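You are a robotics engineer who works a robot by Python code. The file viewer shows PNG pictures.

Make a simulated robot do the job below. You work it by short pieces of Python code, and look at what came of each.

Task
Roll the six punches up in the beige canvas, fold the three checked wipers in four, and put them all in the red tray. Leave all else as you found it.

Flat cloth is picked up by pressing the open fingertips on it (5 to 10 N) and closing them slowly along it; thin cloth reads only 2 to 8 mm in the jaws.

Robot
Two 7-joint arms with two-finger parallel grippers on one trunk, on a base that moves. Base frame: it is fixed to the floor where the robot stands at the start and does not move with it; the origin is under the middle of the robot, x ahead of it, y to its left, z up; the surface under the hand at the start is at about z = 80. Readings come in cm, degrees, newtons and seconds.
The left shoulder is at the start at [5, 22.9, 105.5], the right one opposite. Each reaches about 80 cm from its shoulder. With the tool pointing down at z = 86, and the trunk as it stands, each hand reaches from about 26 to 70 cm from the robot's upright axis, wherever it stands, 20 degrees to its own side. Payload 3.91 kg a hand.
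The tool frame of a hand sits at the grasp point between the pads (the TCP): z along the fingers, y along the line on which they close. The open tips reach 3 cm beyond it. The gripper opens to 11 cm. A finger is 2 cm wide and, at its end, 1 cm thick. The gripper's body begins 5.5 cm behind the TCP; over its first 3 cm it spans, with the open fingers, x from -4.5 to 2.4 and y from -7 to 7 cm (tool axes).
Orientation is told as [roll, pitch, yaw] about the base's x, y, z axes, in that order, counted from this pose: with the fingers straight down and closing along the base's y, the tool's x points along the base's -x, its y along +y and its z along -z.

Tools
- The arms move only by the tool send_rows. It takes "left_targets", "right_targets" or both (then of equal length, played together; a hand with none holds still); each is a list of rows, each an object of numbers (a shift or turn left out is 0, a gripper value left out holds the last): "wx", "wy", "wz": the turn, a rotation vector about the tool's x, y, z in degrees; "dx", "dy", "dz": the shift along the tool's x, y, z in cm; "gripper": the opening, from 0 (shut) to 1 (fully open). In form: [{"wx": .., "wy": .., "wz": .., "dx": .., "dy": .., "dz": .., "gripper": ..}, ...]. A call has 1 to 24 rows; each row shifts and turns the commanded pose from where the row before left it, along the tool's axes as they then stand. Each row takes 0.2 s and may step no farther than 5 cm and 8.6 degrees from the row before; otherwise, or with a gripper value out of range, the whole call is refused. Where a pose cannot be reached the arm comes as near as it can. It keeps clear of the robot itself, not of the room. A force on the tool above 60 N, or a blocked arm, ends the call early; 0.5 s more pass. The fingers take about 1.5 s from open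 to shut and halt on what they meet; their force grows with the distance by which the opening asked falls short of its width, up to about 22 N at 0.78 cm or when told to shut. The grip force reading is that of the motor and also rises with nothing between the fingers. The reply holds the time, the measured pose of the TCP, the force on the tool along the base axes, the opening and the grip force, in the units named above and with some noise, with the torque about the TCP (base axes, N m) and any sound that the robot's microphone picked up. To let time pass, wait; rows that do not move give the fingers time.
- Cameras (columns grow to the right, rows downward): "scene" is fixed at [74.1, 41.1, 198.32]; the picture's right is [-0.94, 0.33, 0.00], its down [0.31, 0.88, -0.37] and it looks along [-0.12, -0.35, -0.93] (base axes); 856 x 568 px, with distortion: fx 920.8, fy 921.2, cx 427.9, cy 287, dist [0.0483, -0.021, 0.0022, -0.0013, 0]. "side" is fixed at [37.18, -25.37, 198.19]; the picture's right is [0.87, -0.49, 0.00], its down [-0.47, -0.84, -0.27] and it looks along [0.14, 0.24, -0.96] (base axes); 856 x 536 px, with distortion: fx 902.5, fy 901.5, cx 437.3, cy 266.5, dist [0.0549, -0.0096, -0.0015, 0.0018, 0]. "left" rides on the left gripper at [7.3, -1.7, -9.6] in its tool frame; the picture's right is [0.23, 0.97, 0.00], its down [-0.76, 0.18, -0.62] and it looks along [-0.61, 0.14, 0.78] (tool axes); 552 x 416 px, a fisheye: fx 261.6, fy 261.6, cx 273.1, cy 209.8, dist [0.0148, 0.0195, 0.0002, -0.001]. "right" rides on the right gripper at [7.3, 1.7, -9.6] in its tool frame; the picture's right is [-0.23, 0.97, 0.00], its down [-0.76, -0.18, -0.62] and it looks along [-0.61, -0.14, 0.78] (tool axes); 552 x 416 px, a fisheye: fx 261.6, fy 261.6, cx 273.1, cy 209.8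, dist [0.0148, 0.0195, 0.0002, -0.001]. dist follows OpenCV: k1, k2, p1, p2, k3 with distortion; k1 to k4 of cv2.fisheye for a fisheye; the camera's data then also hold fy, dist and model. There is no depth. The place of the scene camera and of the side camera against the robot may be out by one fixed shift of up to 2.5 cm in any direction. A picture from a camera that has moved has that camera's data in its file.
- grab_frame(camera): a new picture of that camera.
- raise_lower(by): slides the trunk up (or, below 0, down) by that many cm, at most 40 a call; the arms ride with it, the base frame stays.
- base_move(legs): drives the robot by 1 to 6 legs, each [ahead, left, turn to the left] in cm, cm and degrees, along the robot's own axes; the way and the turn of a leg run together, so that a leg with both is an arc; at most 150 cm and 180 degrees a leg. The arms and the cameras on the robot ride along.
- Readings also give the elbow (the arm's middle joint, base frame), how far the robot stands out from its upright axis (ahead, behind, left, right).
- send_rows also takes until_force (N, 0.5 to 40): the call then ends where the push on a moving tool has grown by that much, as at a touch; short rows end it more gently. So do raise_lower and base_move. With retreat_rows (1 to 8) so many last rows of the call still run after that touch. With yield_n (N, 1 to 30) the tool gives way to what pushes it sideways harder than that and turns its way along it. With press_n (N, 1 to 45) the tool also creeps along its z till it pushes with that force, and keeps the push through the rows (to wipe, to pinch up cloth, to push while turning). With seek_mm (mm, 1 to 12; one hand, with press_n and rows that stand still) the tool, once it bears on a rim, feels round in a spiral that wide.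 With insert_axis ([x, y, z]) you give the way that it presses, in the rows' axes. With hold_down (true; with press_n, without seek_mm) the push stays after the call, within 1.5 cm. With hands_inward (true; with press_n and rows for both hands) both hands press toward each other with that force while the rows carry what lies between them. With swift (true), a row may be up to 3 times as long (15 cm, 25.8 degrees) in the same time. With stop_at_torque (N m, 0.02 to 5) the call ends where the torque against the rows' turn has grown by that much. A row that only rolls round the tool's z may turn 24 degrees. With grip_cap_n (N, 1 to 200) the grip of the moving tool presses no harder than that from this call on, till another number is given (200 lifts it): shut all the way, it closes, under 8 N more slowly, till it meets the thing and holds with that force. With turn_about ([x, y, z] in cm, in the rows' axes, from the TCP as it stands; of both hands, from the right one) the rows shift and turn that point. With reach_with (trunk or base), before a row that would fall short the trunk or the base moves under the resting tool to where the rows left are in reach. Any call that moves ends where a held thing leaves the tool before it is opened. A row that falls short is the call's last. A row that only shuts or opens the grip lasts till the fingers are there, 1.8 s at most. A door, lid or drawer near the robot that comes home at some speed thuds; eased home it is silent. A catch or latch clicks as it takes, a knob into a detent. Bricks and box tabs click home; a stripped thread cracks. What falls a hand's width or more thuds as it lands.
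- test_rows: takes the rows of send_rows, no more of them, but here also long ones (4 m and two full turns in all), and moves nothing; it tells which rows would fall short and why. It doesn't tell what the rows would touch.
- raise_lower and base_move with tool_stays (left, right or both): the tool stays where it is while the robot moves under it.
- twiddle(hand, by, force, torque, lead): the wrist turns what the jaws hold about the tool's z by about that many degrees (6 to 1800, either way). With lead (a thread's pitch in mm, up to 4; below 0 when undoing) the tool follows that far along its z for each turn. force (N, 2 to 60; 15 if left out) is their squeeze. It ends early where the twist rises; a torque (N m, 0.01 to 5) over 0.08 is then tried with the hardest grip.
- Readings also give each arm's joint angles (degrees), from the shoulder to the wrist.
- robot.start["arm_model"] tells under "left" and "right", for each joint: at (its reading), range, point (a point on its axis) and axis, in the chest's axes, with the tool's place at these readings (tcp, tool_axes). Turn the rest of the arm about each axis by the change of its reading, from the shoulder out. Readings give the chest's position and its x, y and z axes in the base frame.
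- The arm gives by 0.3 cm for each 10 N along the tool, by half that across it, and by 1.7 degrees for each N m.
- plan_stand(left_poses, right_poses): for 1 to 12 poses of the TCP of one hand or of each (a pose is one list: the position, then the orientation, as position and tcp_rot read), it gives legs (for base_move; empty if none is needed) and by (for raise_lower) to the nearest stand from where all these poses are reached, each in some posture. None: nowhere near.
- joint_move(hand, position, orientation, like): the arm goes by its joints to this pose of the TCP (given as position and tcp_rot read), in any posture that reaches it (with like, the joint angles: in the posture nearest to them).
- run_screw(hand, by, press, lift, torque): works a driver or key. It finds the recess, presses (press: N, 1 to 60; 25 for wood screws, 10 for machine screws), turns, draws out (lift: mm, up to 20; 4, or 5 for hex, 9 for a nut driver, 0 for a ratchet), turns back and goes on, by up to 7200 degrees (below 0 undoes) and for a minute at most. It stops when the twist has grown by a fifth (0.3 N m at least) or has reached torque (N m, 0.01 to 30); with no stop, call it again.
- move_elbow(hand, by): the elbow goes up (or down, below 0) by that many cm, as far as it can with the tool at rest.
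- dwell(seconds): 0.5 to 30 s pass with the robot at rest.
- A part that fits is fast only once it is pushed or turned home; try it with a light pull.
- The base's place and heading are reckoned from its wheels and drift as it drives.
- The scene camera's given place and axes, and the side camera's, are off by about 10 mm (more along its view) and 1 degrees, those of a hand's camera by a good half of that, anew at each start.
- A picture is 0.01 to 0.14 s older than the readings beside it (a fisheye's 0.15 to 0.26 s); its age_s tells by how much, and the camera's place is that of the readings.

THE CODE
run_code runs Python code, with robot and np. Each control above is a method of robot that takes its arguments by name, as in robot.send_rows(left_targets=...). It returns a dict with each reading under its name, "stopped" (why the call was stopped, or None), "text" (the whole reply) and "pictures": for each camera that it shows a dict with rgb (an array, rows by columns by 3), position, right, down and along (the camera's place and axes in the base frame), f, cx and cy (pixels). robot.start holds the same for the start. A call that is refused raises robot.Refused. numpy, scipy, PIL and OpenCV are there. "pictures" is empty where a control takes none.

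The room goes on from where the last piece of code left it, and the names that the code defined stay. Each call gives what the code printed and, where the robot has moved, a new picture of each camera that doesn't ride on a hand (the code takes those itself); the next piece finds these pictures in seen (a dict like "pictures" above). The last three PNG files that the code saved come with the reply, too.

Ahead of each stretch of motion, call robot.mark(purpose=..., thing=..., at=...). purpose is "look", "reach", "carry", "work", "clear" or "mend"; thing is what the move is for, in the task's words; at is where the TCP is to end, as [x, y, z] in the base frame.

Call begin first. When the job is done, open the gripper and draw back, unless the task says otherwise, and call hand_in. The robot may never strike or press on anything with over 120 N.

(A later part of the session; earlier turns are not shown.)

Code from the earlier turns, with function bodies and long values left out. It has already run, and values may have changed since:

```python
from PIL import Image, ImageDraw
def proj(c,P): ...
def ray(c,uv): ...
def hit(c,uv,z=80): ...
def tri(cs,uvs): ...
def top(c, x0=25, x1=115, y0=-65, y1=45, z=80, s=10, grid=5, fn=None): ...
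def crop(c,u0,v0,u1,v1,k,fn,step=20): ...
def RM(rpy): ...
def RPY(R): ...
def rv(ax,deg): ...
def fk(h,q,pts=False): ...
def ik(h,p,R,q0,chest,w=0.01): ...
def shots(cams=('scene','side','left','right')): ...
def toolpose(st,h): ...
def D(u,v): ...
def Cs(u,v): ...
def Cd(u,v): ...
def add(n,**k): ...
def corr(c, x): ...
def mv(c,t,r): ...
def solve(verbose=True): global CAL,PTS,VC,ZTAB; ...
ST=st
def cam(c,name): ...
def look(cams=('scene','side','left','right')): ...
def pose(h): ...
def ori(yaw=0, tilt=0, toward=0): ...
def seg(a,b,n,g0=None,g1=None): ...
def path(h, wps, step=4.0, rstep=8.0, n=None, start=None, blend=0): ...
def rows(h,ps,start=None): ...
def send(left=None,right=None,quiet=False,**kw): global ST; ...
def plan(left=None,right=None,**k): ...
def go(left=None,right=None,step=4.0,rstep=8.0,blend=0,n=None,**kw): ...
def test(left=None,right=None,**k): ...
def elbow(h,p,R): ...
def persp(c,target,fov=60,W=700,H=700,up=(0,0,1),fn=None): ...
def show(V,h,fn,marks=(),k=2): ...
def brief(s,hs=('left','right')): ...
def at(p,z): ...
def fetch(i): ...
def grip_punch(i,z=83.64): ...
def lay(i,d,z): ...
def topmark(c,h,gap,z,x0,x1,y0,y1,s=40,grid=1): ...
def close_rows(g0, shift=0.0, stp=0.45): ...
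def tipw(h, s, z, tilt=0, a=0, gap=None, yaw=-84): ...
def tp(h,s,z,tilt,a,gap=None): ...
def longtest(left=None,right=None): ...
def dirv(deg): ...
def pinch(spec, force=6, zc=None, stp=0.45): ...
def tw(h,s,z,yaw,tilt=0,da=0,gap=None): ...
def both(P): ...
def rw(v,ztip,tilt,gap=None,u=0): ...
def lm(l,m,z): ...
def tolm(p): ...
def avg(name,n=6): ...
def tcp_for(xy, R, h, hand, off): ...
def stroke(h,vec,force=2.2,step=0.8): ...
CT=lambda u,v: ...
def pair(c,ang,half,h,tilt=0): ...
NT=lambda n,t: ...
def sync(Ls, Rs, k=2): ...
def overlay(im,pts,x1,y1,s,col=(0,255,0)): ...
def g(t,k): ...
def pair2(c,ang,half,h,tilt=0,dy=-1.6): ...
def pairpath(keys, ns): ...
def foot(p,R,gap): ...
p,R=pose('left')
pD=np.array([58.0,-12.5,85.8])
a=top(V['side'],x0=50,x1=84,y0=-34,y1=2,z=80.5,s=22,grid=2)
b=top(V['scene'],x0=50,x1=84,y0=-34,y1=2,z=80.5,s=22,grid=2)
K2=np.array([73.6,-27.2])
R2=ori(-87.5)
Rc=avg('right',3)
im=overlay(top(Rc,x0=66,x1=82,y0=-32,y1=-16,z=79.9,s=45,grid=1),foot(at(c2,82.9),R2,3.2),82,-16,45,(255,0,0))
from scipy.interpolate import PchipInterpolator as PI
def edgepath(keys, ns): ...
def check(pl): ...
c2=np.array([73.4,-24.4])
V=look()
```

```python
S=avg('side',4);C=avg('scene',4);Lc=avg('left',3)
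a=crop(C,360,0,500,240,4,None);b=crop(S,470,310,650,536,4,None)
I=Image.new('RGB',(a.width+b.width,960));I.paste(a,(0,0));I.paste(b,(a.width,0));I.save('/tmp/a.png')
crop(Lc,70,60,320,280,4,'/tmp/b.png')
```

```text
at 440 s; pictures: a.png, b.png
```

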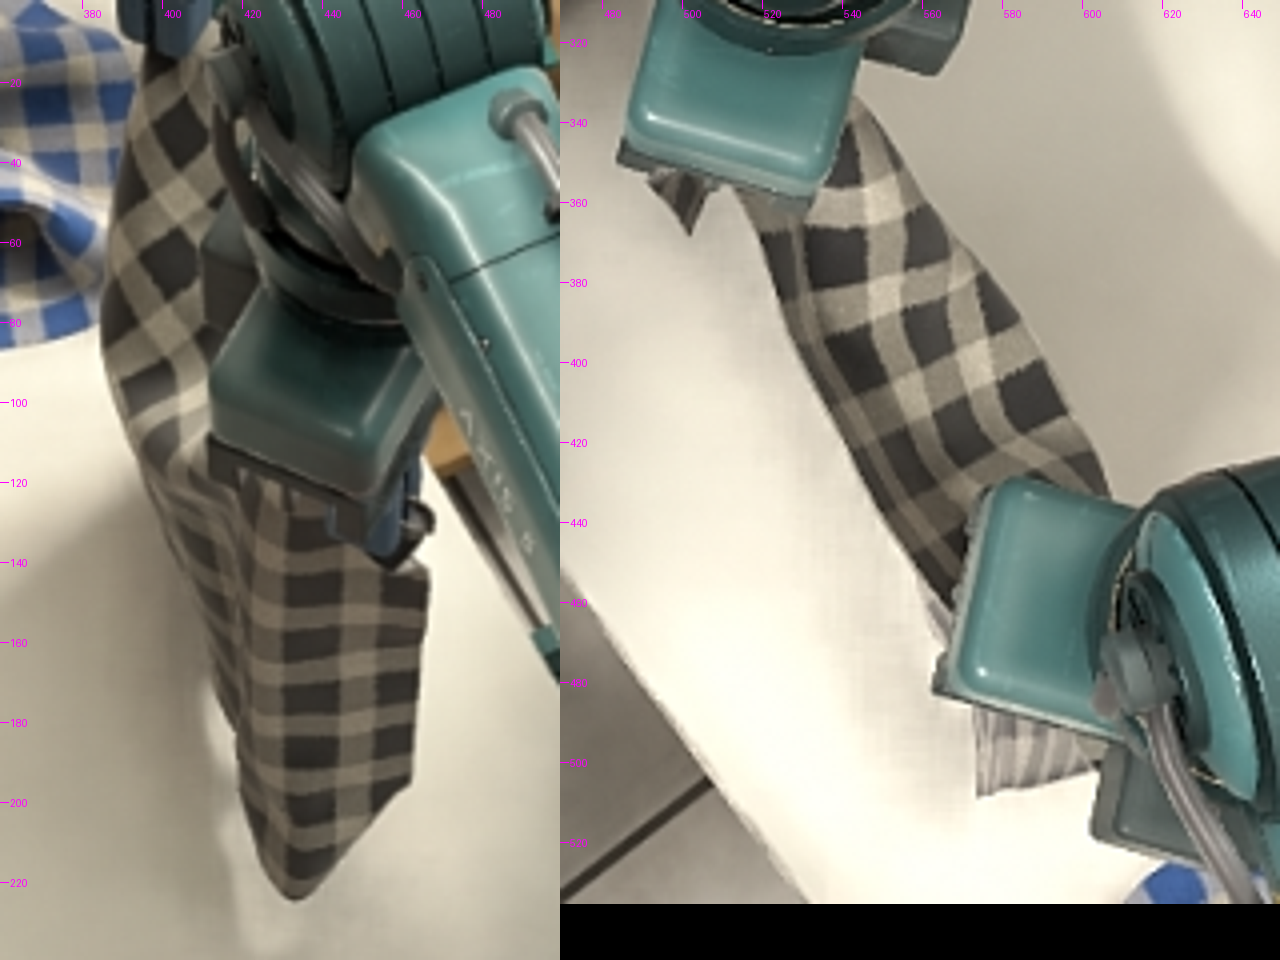

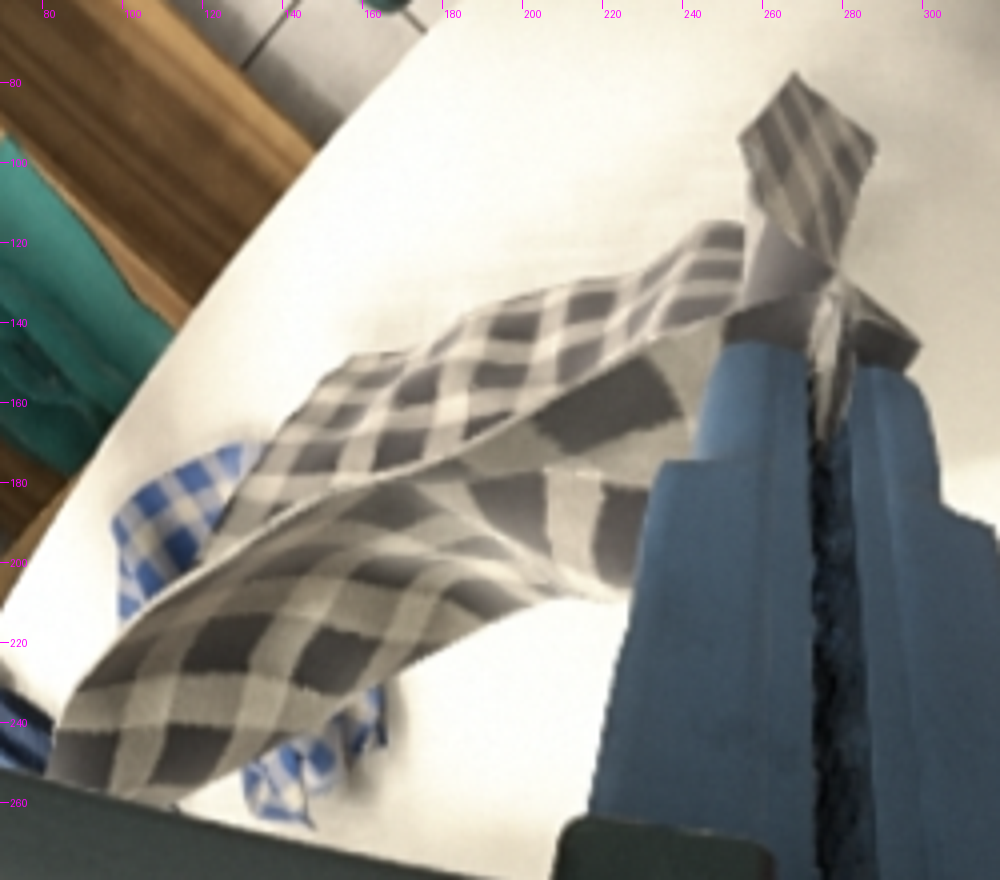

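```python
print(tri([C,S,Lc],[(462,195),(502,368),(268,78)]))
pl,Ls,Rs=edgepath([(54.5,-18.4,90,9.5,24.0,-100,-82)],[8])
if check(pl):
    robot.mark(purpose='work',thing='black checked wiper: open it out',at=[float(x) for x in Rs[-1][0]])
    send(**pl)
V=look();show(V,'left','/tmp/b.png');show(V,'right','/tmp/c.png')
a=crop(V['scene'],360,0,500,260,3.6,None);b=crop(V['side'],470,290,660,536,3.8,None)
I=Image.new('RGB',(a.width+b.width,940));I.paste(a,(0,0));I.paste(b,(a.width,0));I.save('/tmp/a.png')
```

```text
(array([53.69, -9.77, 85.46]), [0.684539753763844, 0.8934345764757966, 0.8108112852126781])
every row is in reach
  l [ 54.51  -8.94 107.31] [   0.1    0.  -100.2] F [ 0. -2.  0.] gap 0.26 gf 22.4 elb [ 50.  20. 118.]
  r [ 54.55 -27.89 106.9 ] [ -0.2   0.2 -82.3] F [0.2 2.3 0.2] gap 0.18 gf 22.0 elb [ 46. -56. 118.]
at 443 s; pictures: scene, side, b.png, c.png, a.png
```

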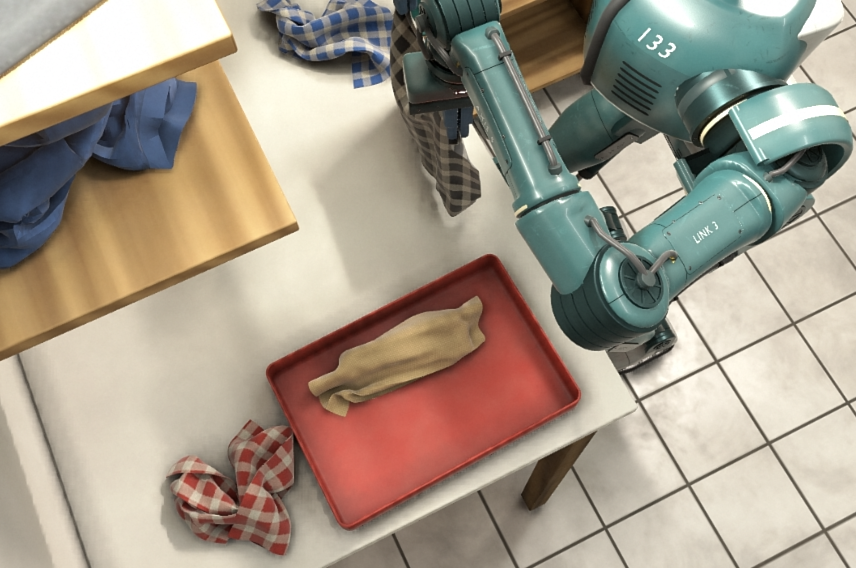

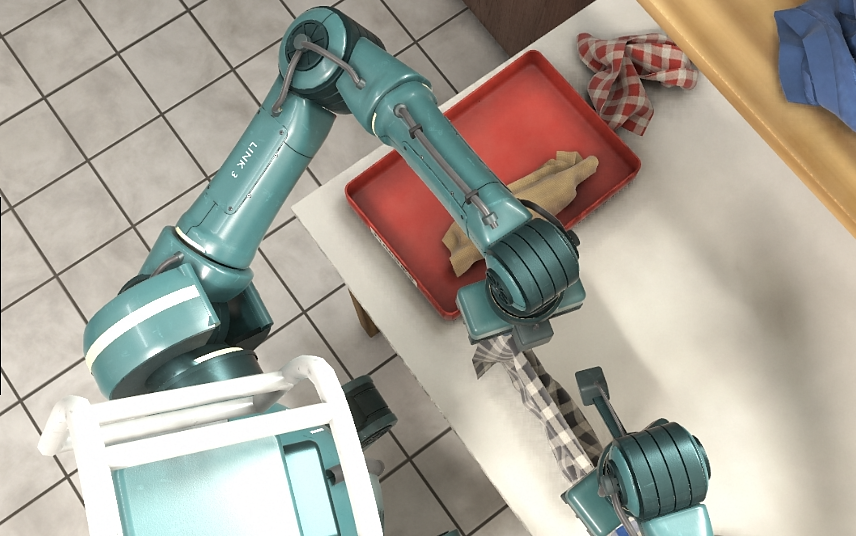

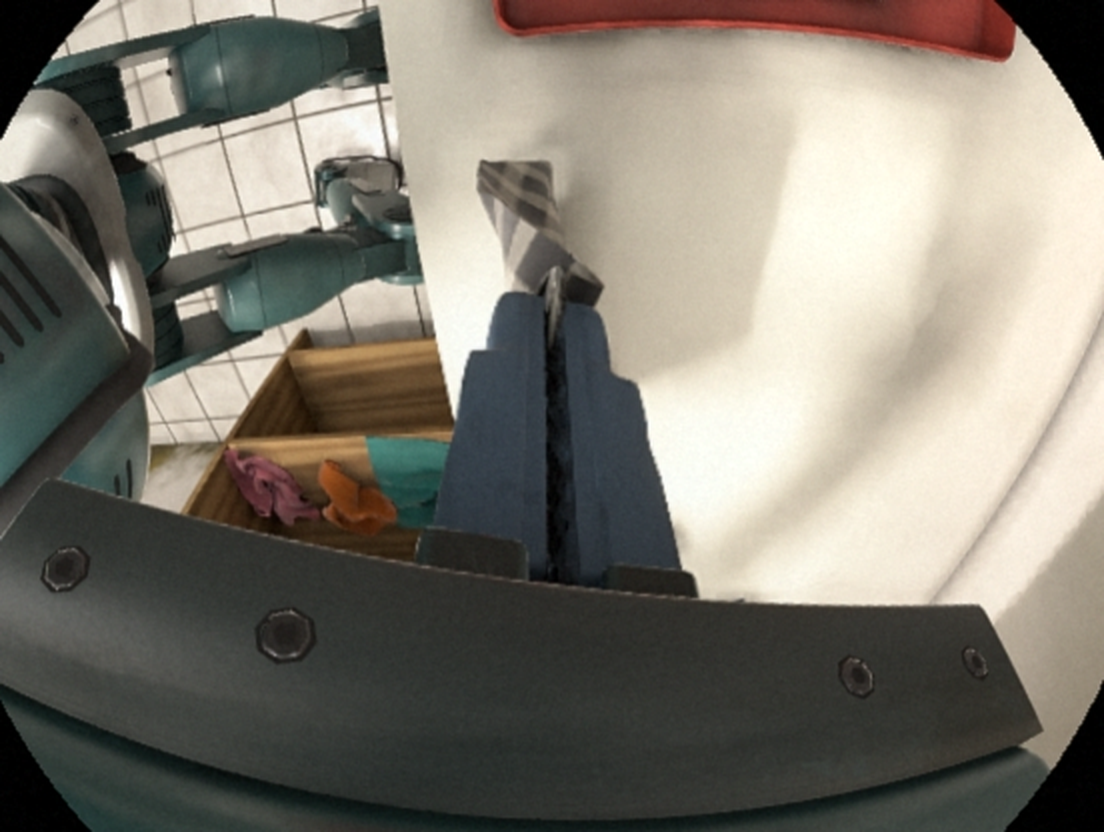

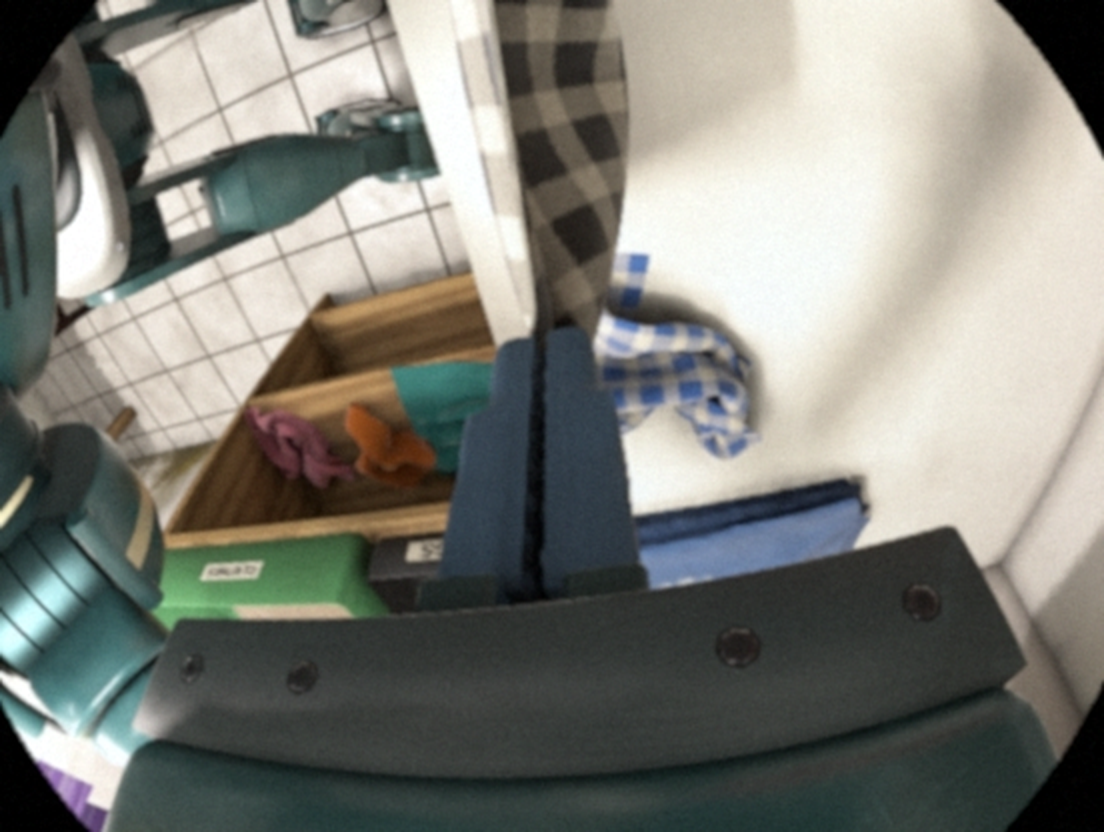

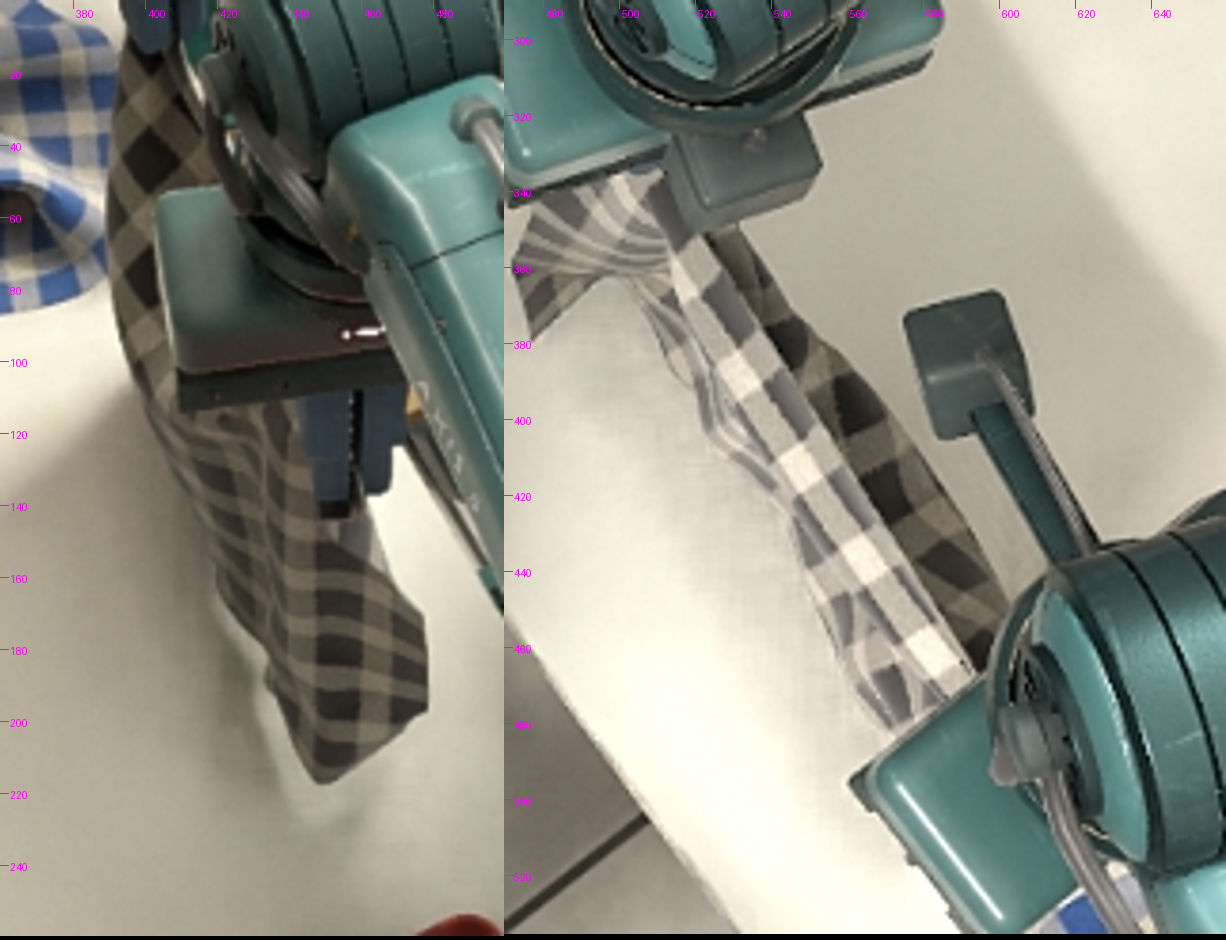

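```python
pl,Ls,Rs=edgepath([(58,-18.9,90,9.3,21.3,-102,-80),(64,-19.6,90,9.25,16,-104,-77),(71,-19.6,90,9.25,10.3,-105,-75)],[3,4,5])
if check(pl):
    robot.mark(purpose='work',thing='black checked wiper: lay the lower half',at=[float(x) for x in Rs[-1][0]])
    send(**pl)
V=look();show(V,'left','/tmp/a.png');show(V,'right','/tmp/b.png')
def both(V,x0,x1,y0,y1,z=80.3,s=22,fn='/tmp/c.png'):
    a=top(V['side'],x0=x0,x1=x1,y0=y0,y1=y1,z=z,s=s,grid=2);b=top(V['scene'],x0=x0,x1=x1,y0=y0,y1=y1,z=z,s=s,grid=2)
    Image.fromarray(np.hstack([a,b])).save(fn)
both(V,48,80,-36,0)
```

```text
every row is in reach
  l [ 71.01 -10.24  93.6 ] [   0.     0.3 -104.7] F [ 0.  -0.5 -0.2] gap 0.26 gf 22.3 elb [ 54.  14. 111.]
  r [ 70.99 -28.83  93.32] [  0.3  -0.4 -74.7] F [0.1 0.4 0.5] gap 0.18 gf 22.0 elb [ 51. -52. 111.]
at 446 s; pictures: scene, side, a.png, b.png, c.png
```

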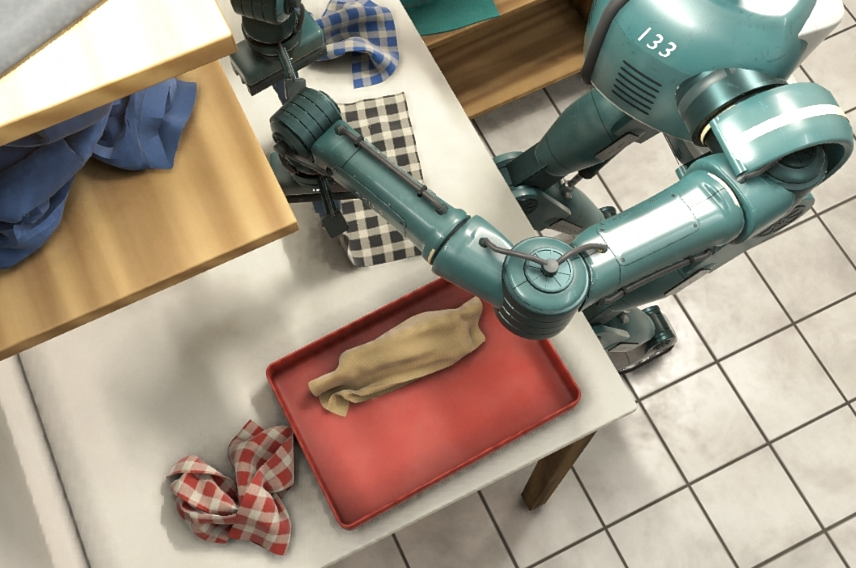

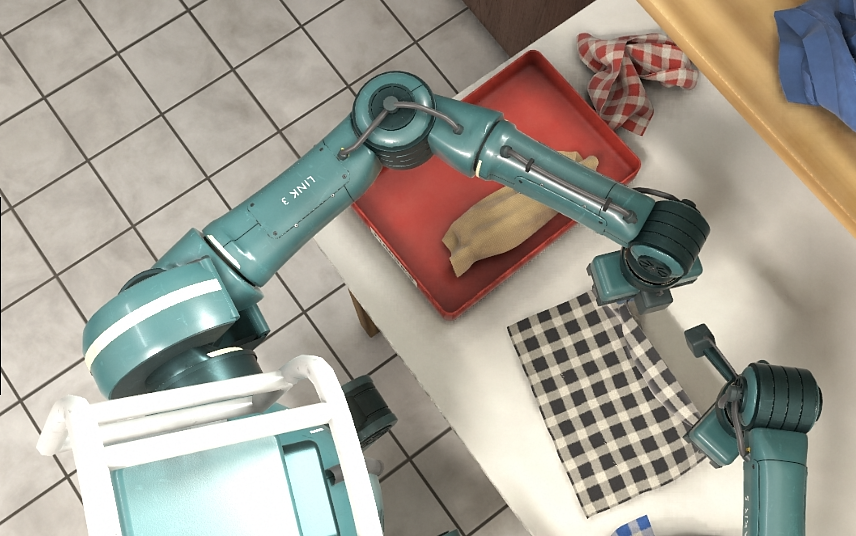

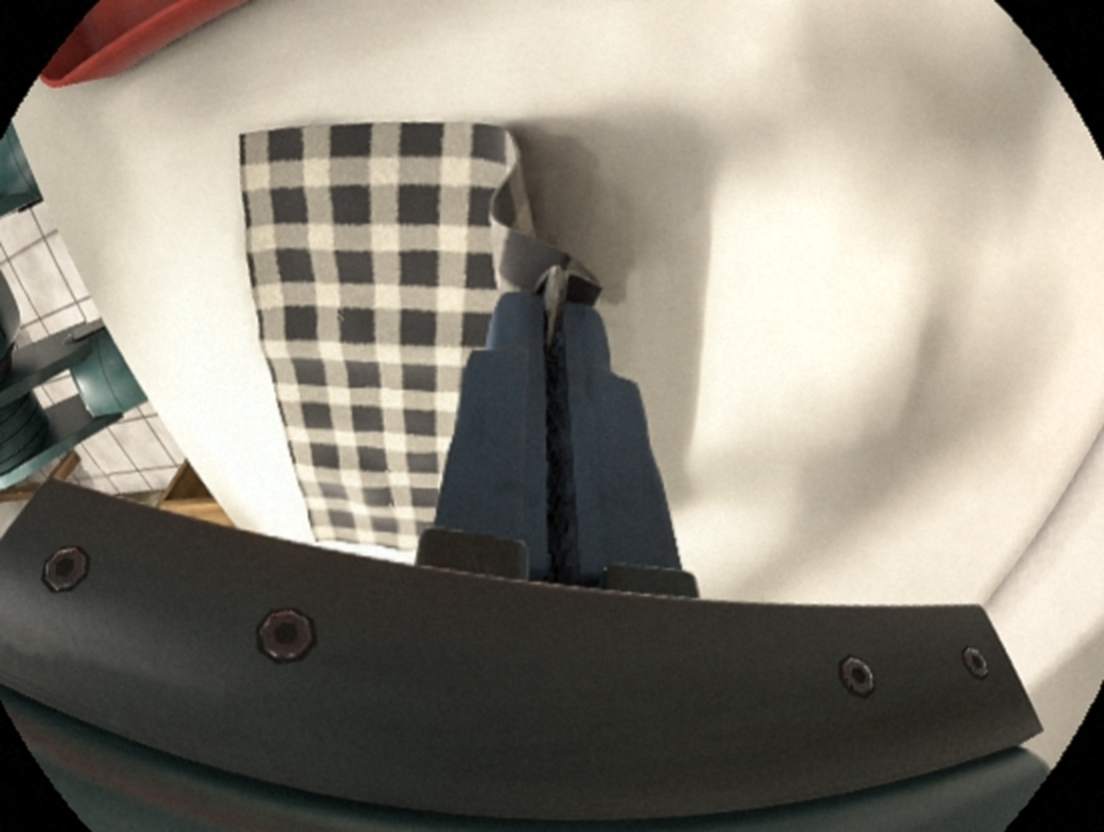

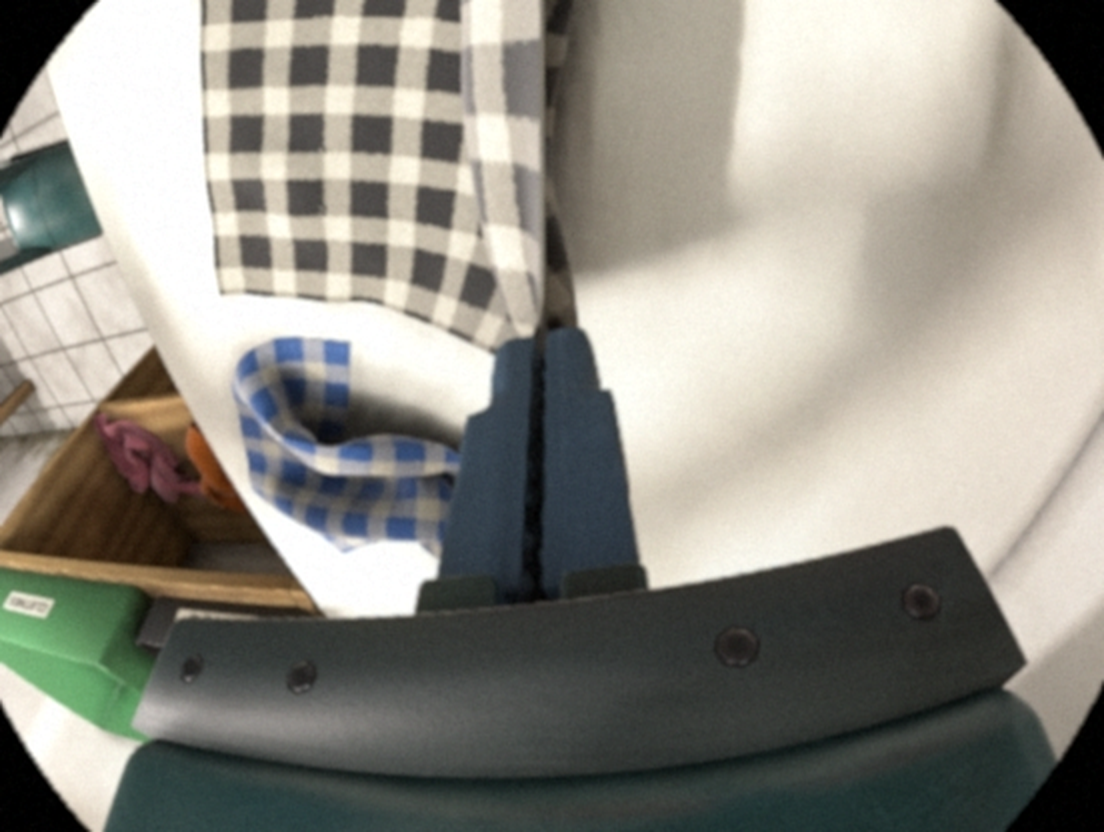

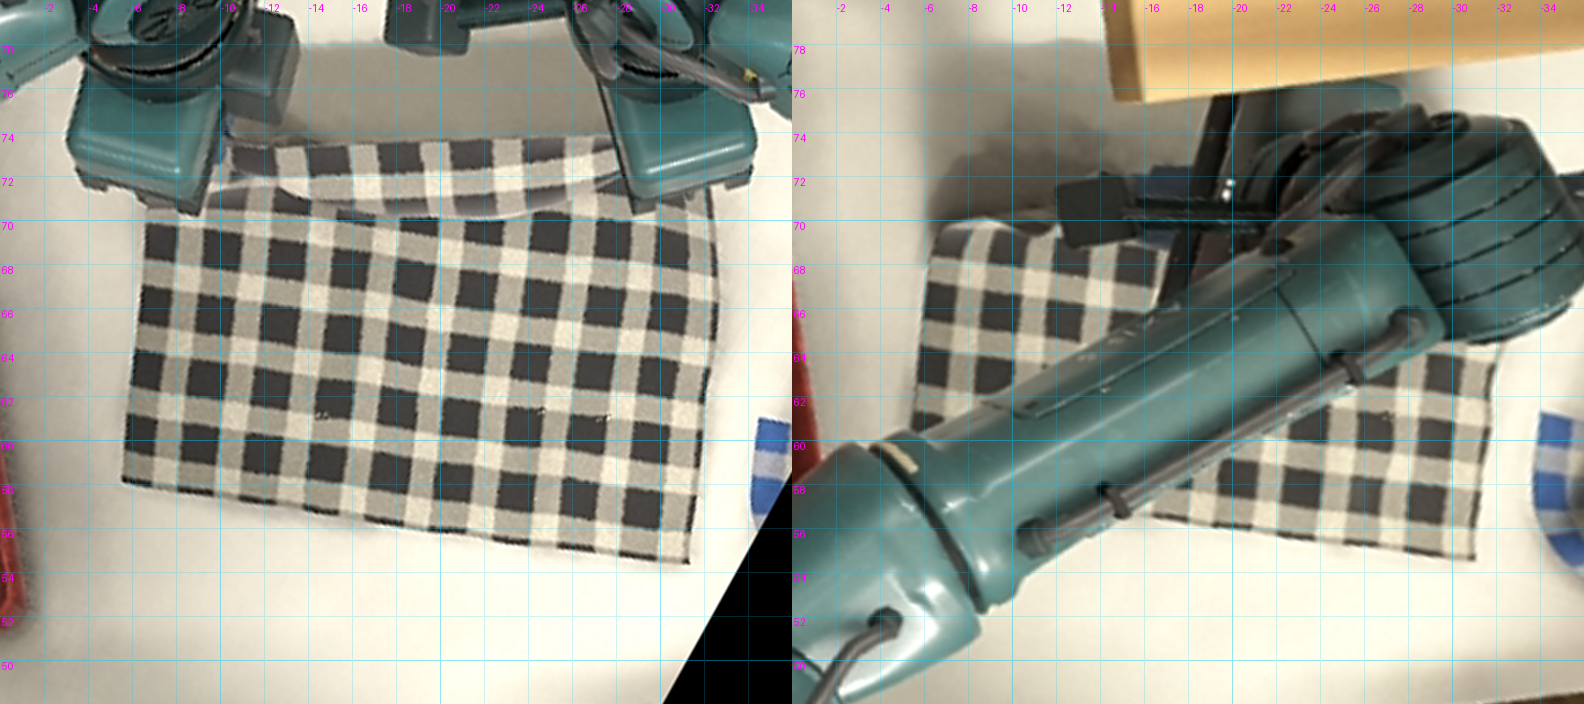

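```python
BL=np.array([58.1,-5.6]);BR=np.array([54.5,-31.3]);Mb=(BL+BR)/2+[0.2,0];ang=82.0;nb=dirv(ang-90)[:2]
q=lambda n:tuple(Mb+n*nb)
pl,Ls,Rs=edgepath([(*q(10.5),84,9.25,9.8,-84,-110),(*q(6),ang,9.25,7.0,-62,-134),(*q(2.6),ang,9.25,3.3,-53,-143),(*q(2.2),ang,9.25,0.7,-53,-143)],[5,4,3,3])
if check(pl):
    robot.mark(purpose='work',thing='black checked wiper: first fold',at=[float(x) for x in Rs[-1][0]])
    send(**pl)
V=look();show(V,'left','/tmp/a.png');show(V,'right','/tmp/b.png');both(V,48,80,-36,0)
```

```text
every row is in reach
  l [59.9  -9.6  83.95] [ -0.2   0.  -53.4] F [-0.2 -0.1  0.2] gap 0.26 gf 22.0 elb [ 53.  19. 107.]
  r [ 57.31 -27.88  83.61] [   0.    -0.1 -143.1] F [0.  0.4 0.4] gap 0.18 gf 21.9 elb [ 49. -56. 108.]
at 450 s; pictures: scene, side, a.png, b.png, c.png
```

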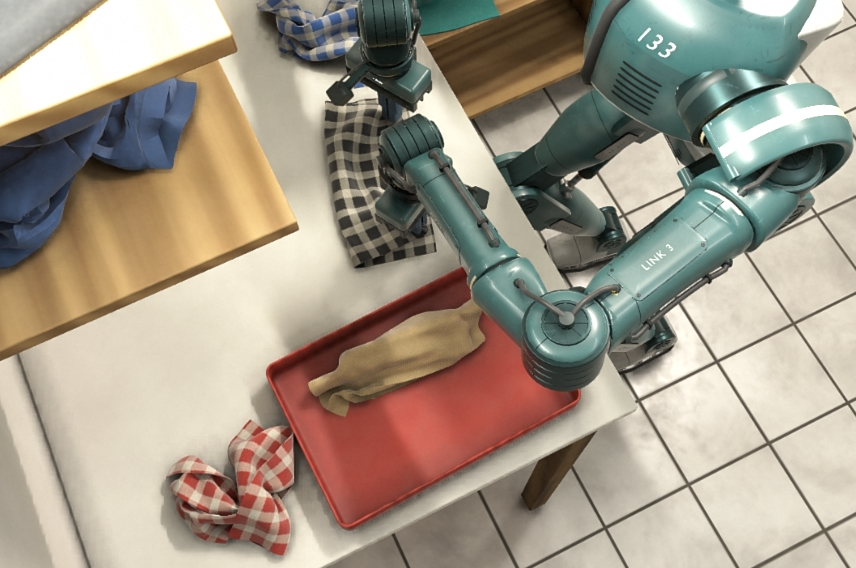

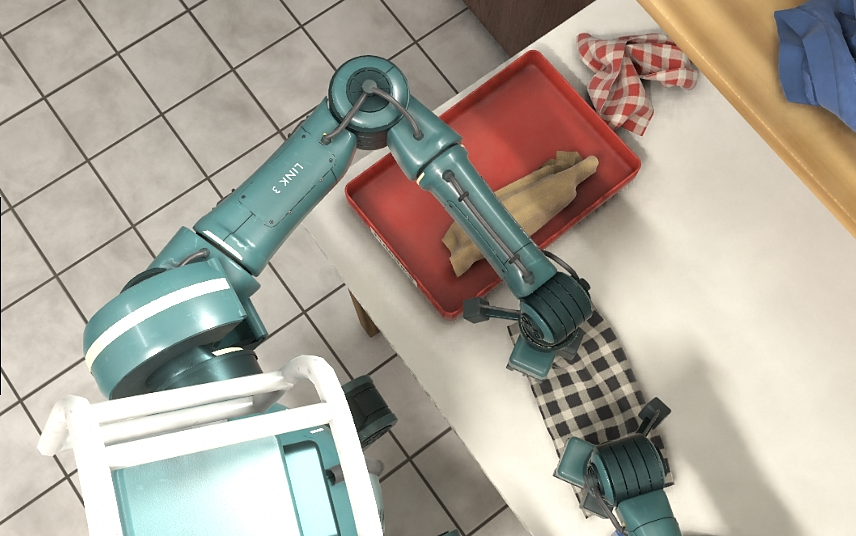

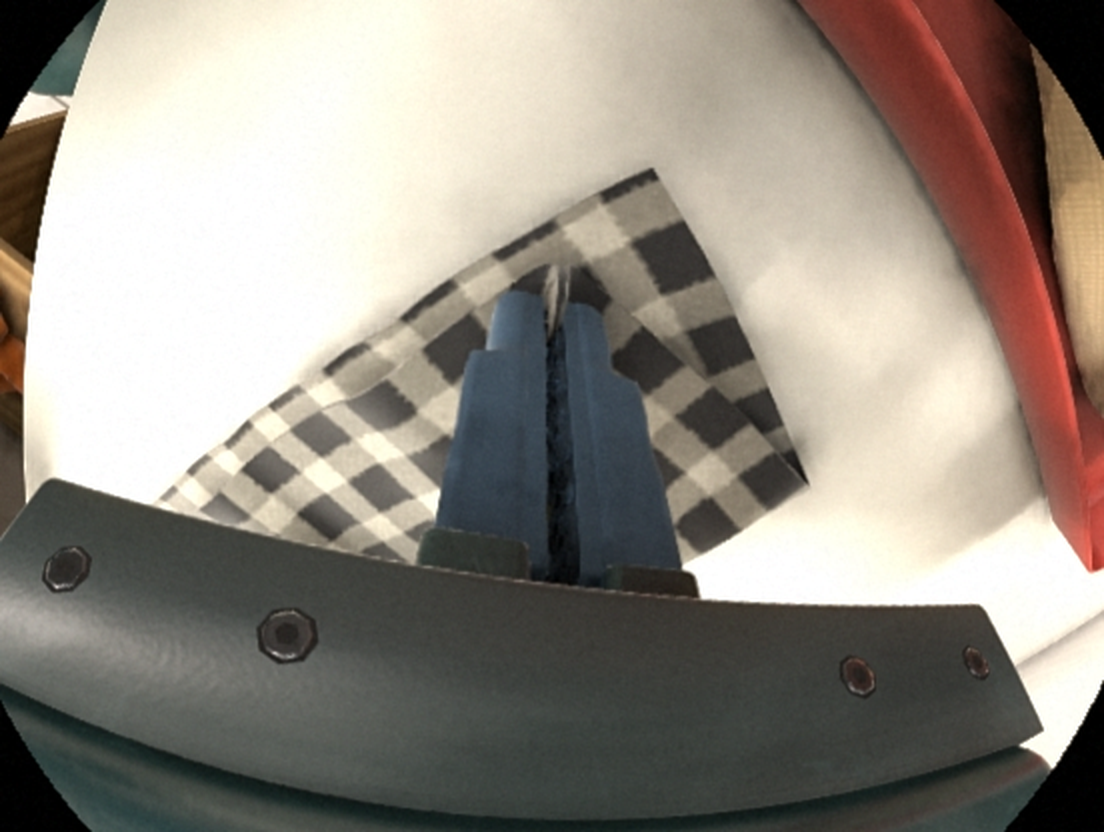

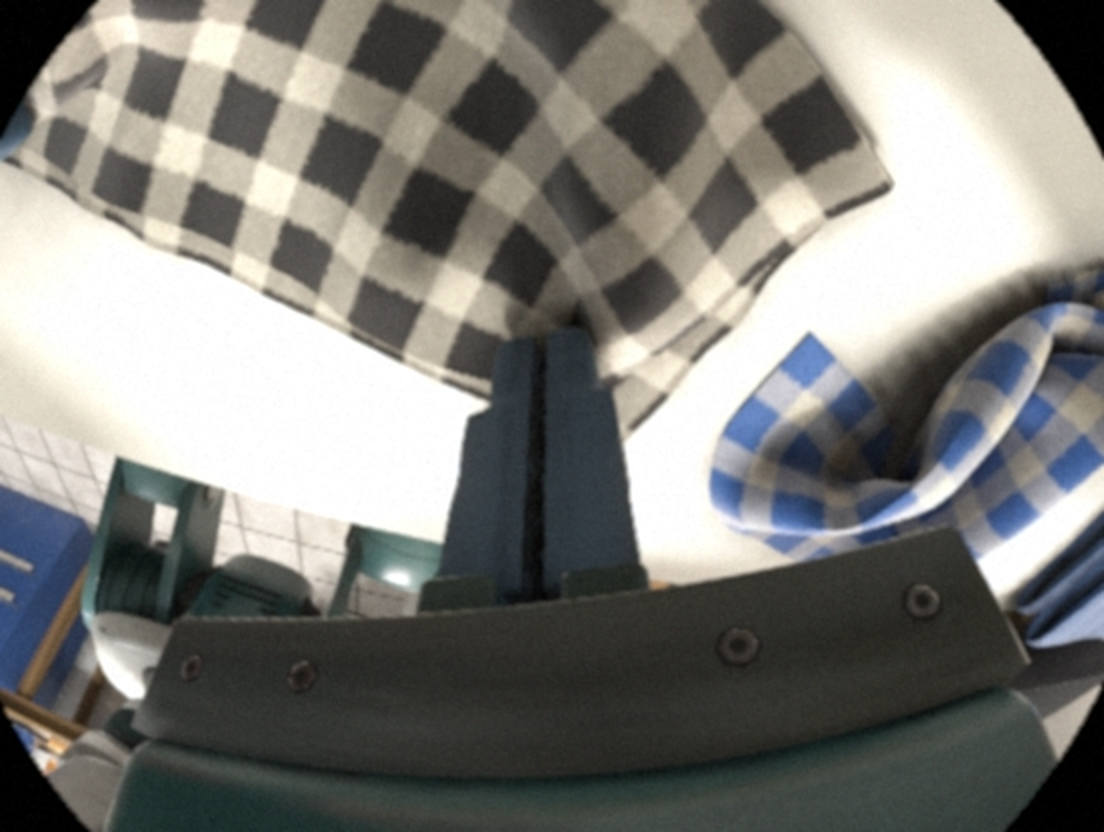

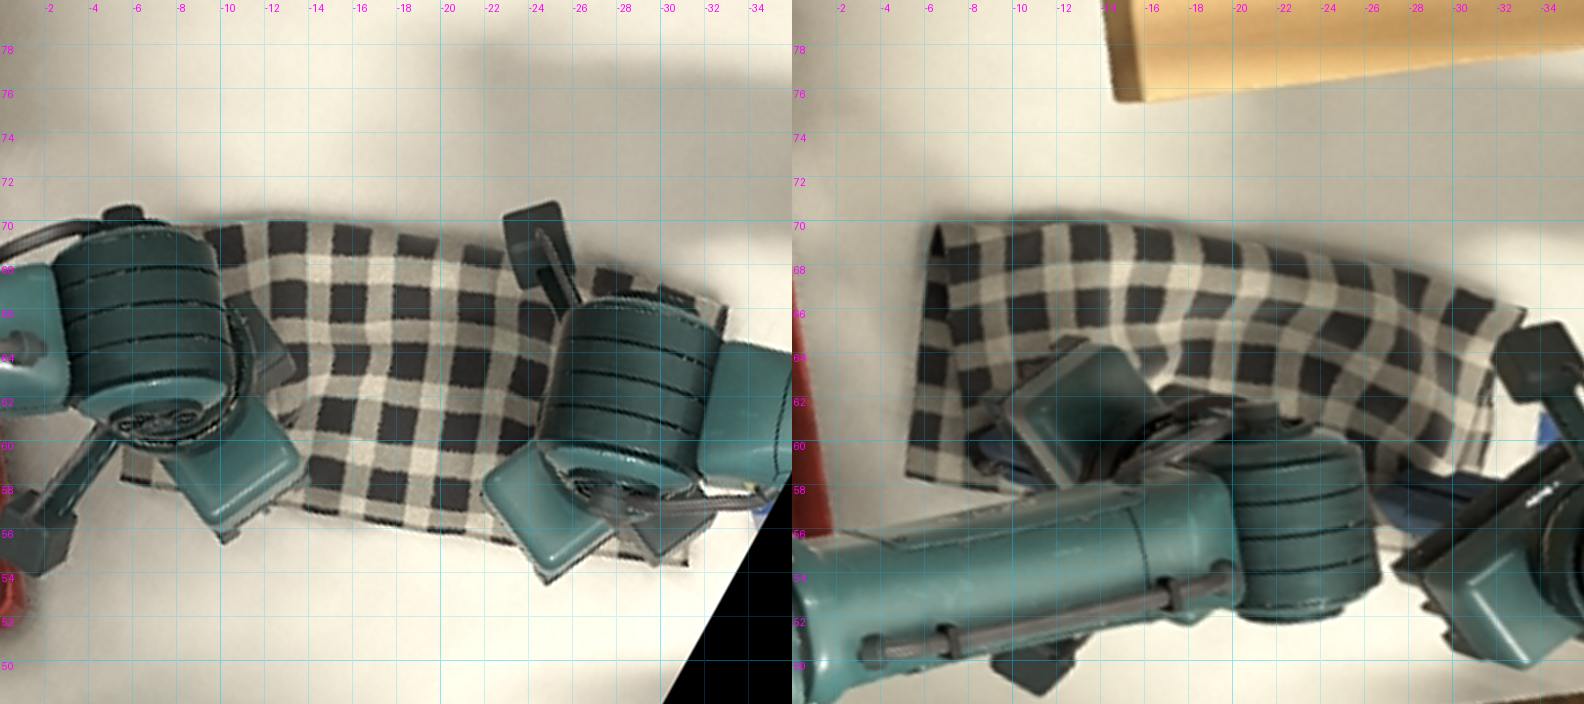

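```python
def unpinch(spec,force=2.5,dz=0.0,k=5):
    # spec: hand -> (gap, shift vector in the base frame while opening)
    send(**{h:[{'dz':dz},{}] for h in spec},press_n=force,quiet=True)
    rs={}
    for h,(g,sh) in spec.items():
        R=pose(h)[1];d=R.T@np.array(sh,float);gs=np.linspace(1.25,g,k-1);r=[];g0=0.2
        for x in gs: r.append({'gripper':float(x/11),'dx':float(d[0]*(x-g0)/(g-0.2)),'dy':float(d[1]*(x-g0)/(g-0.2))});g0=x
        rs[h]=r+[{}]
    send(**rs,press_n=force)
robot.mark(purpose='clear',thing='black checked wiper',at=[61.0,-8.8,87.0])
unpinch({'left':(3.0,dirv(37)*1.4),'right':(2.3,dirv(-53)*1.0)},dz=0.45)
pl_,Rl=pose('left');pr_,Rr=pose('right')
go(left=[(pl_+[0,0,3.5],Rl)],right=[(pr_+[0,0,3.5],Rr)],step=1.8,quiet=True)
V=look();show(V,'left','/tmp/a.png');show(V,'right','/tmp/b.png');both(V,48,80,-36,0)
```

```text
l [61.01 -8.76 83.49] [ -0.3  -0.1 -53. ] F [-1.2 -0.4  3.4] gap 3.03 gf 0.1 elb [ 53.  20. 107.]
  r [ 57.92 -28.65  83.03] [  -0.1   -0.1 -143.1] F [0.  1.2 2.4] gap 2.29 gf 0.1 elb [ 48. -57. 108.]
at 453 s; pictures: scene, side, a.png, b.png, c.png
```

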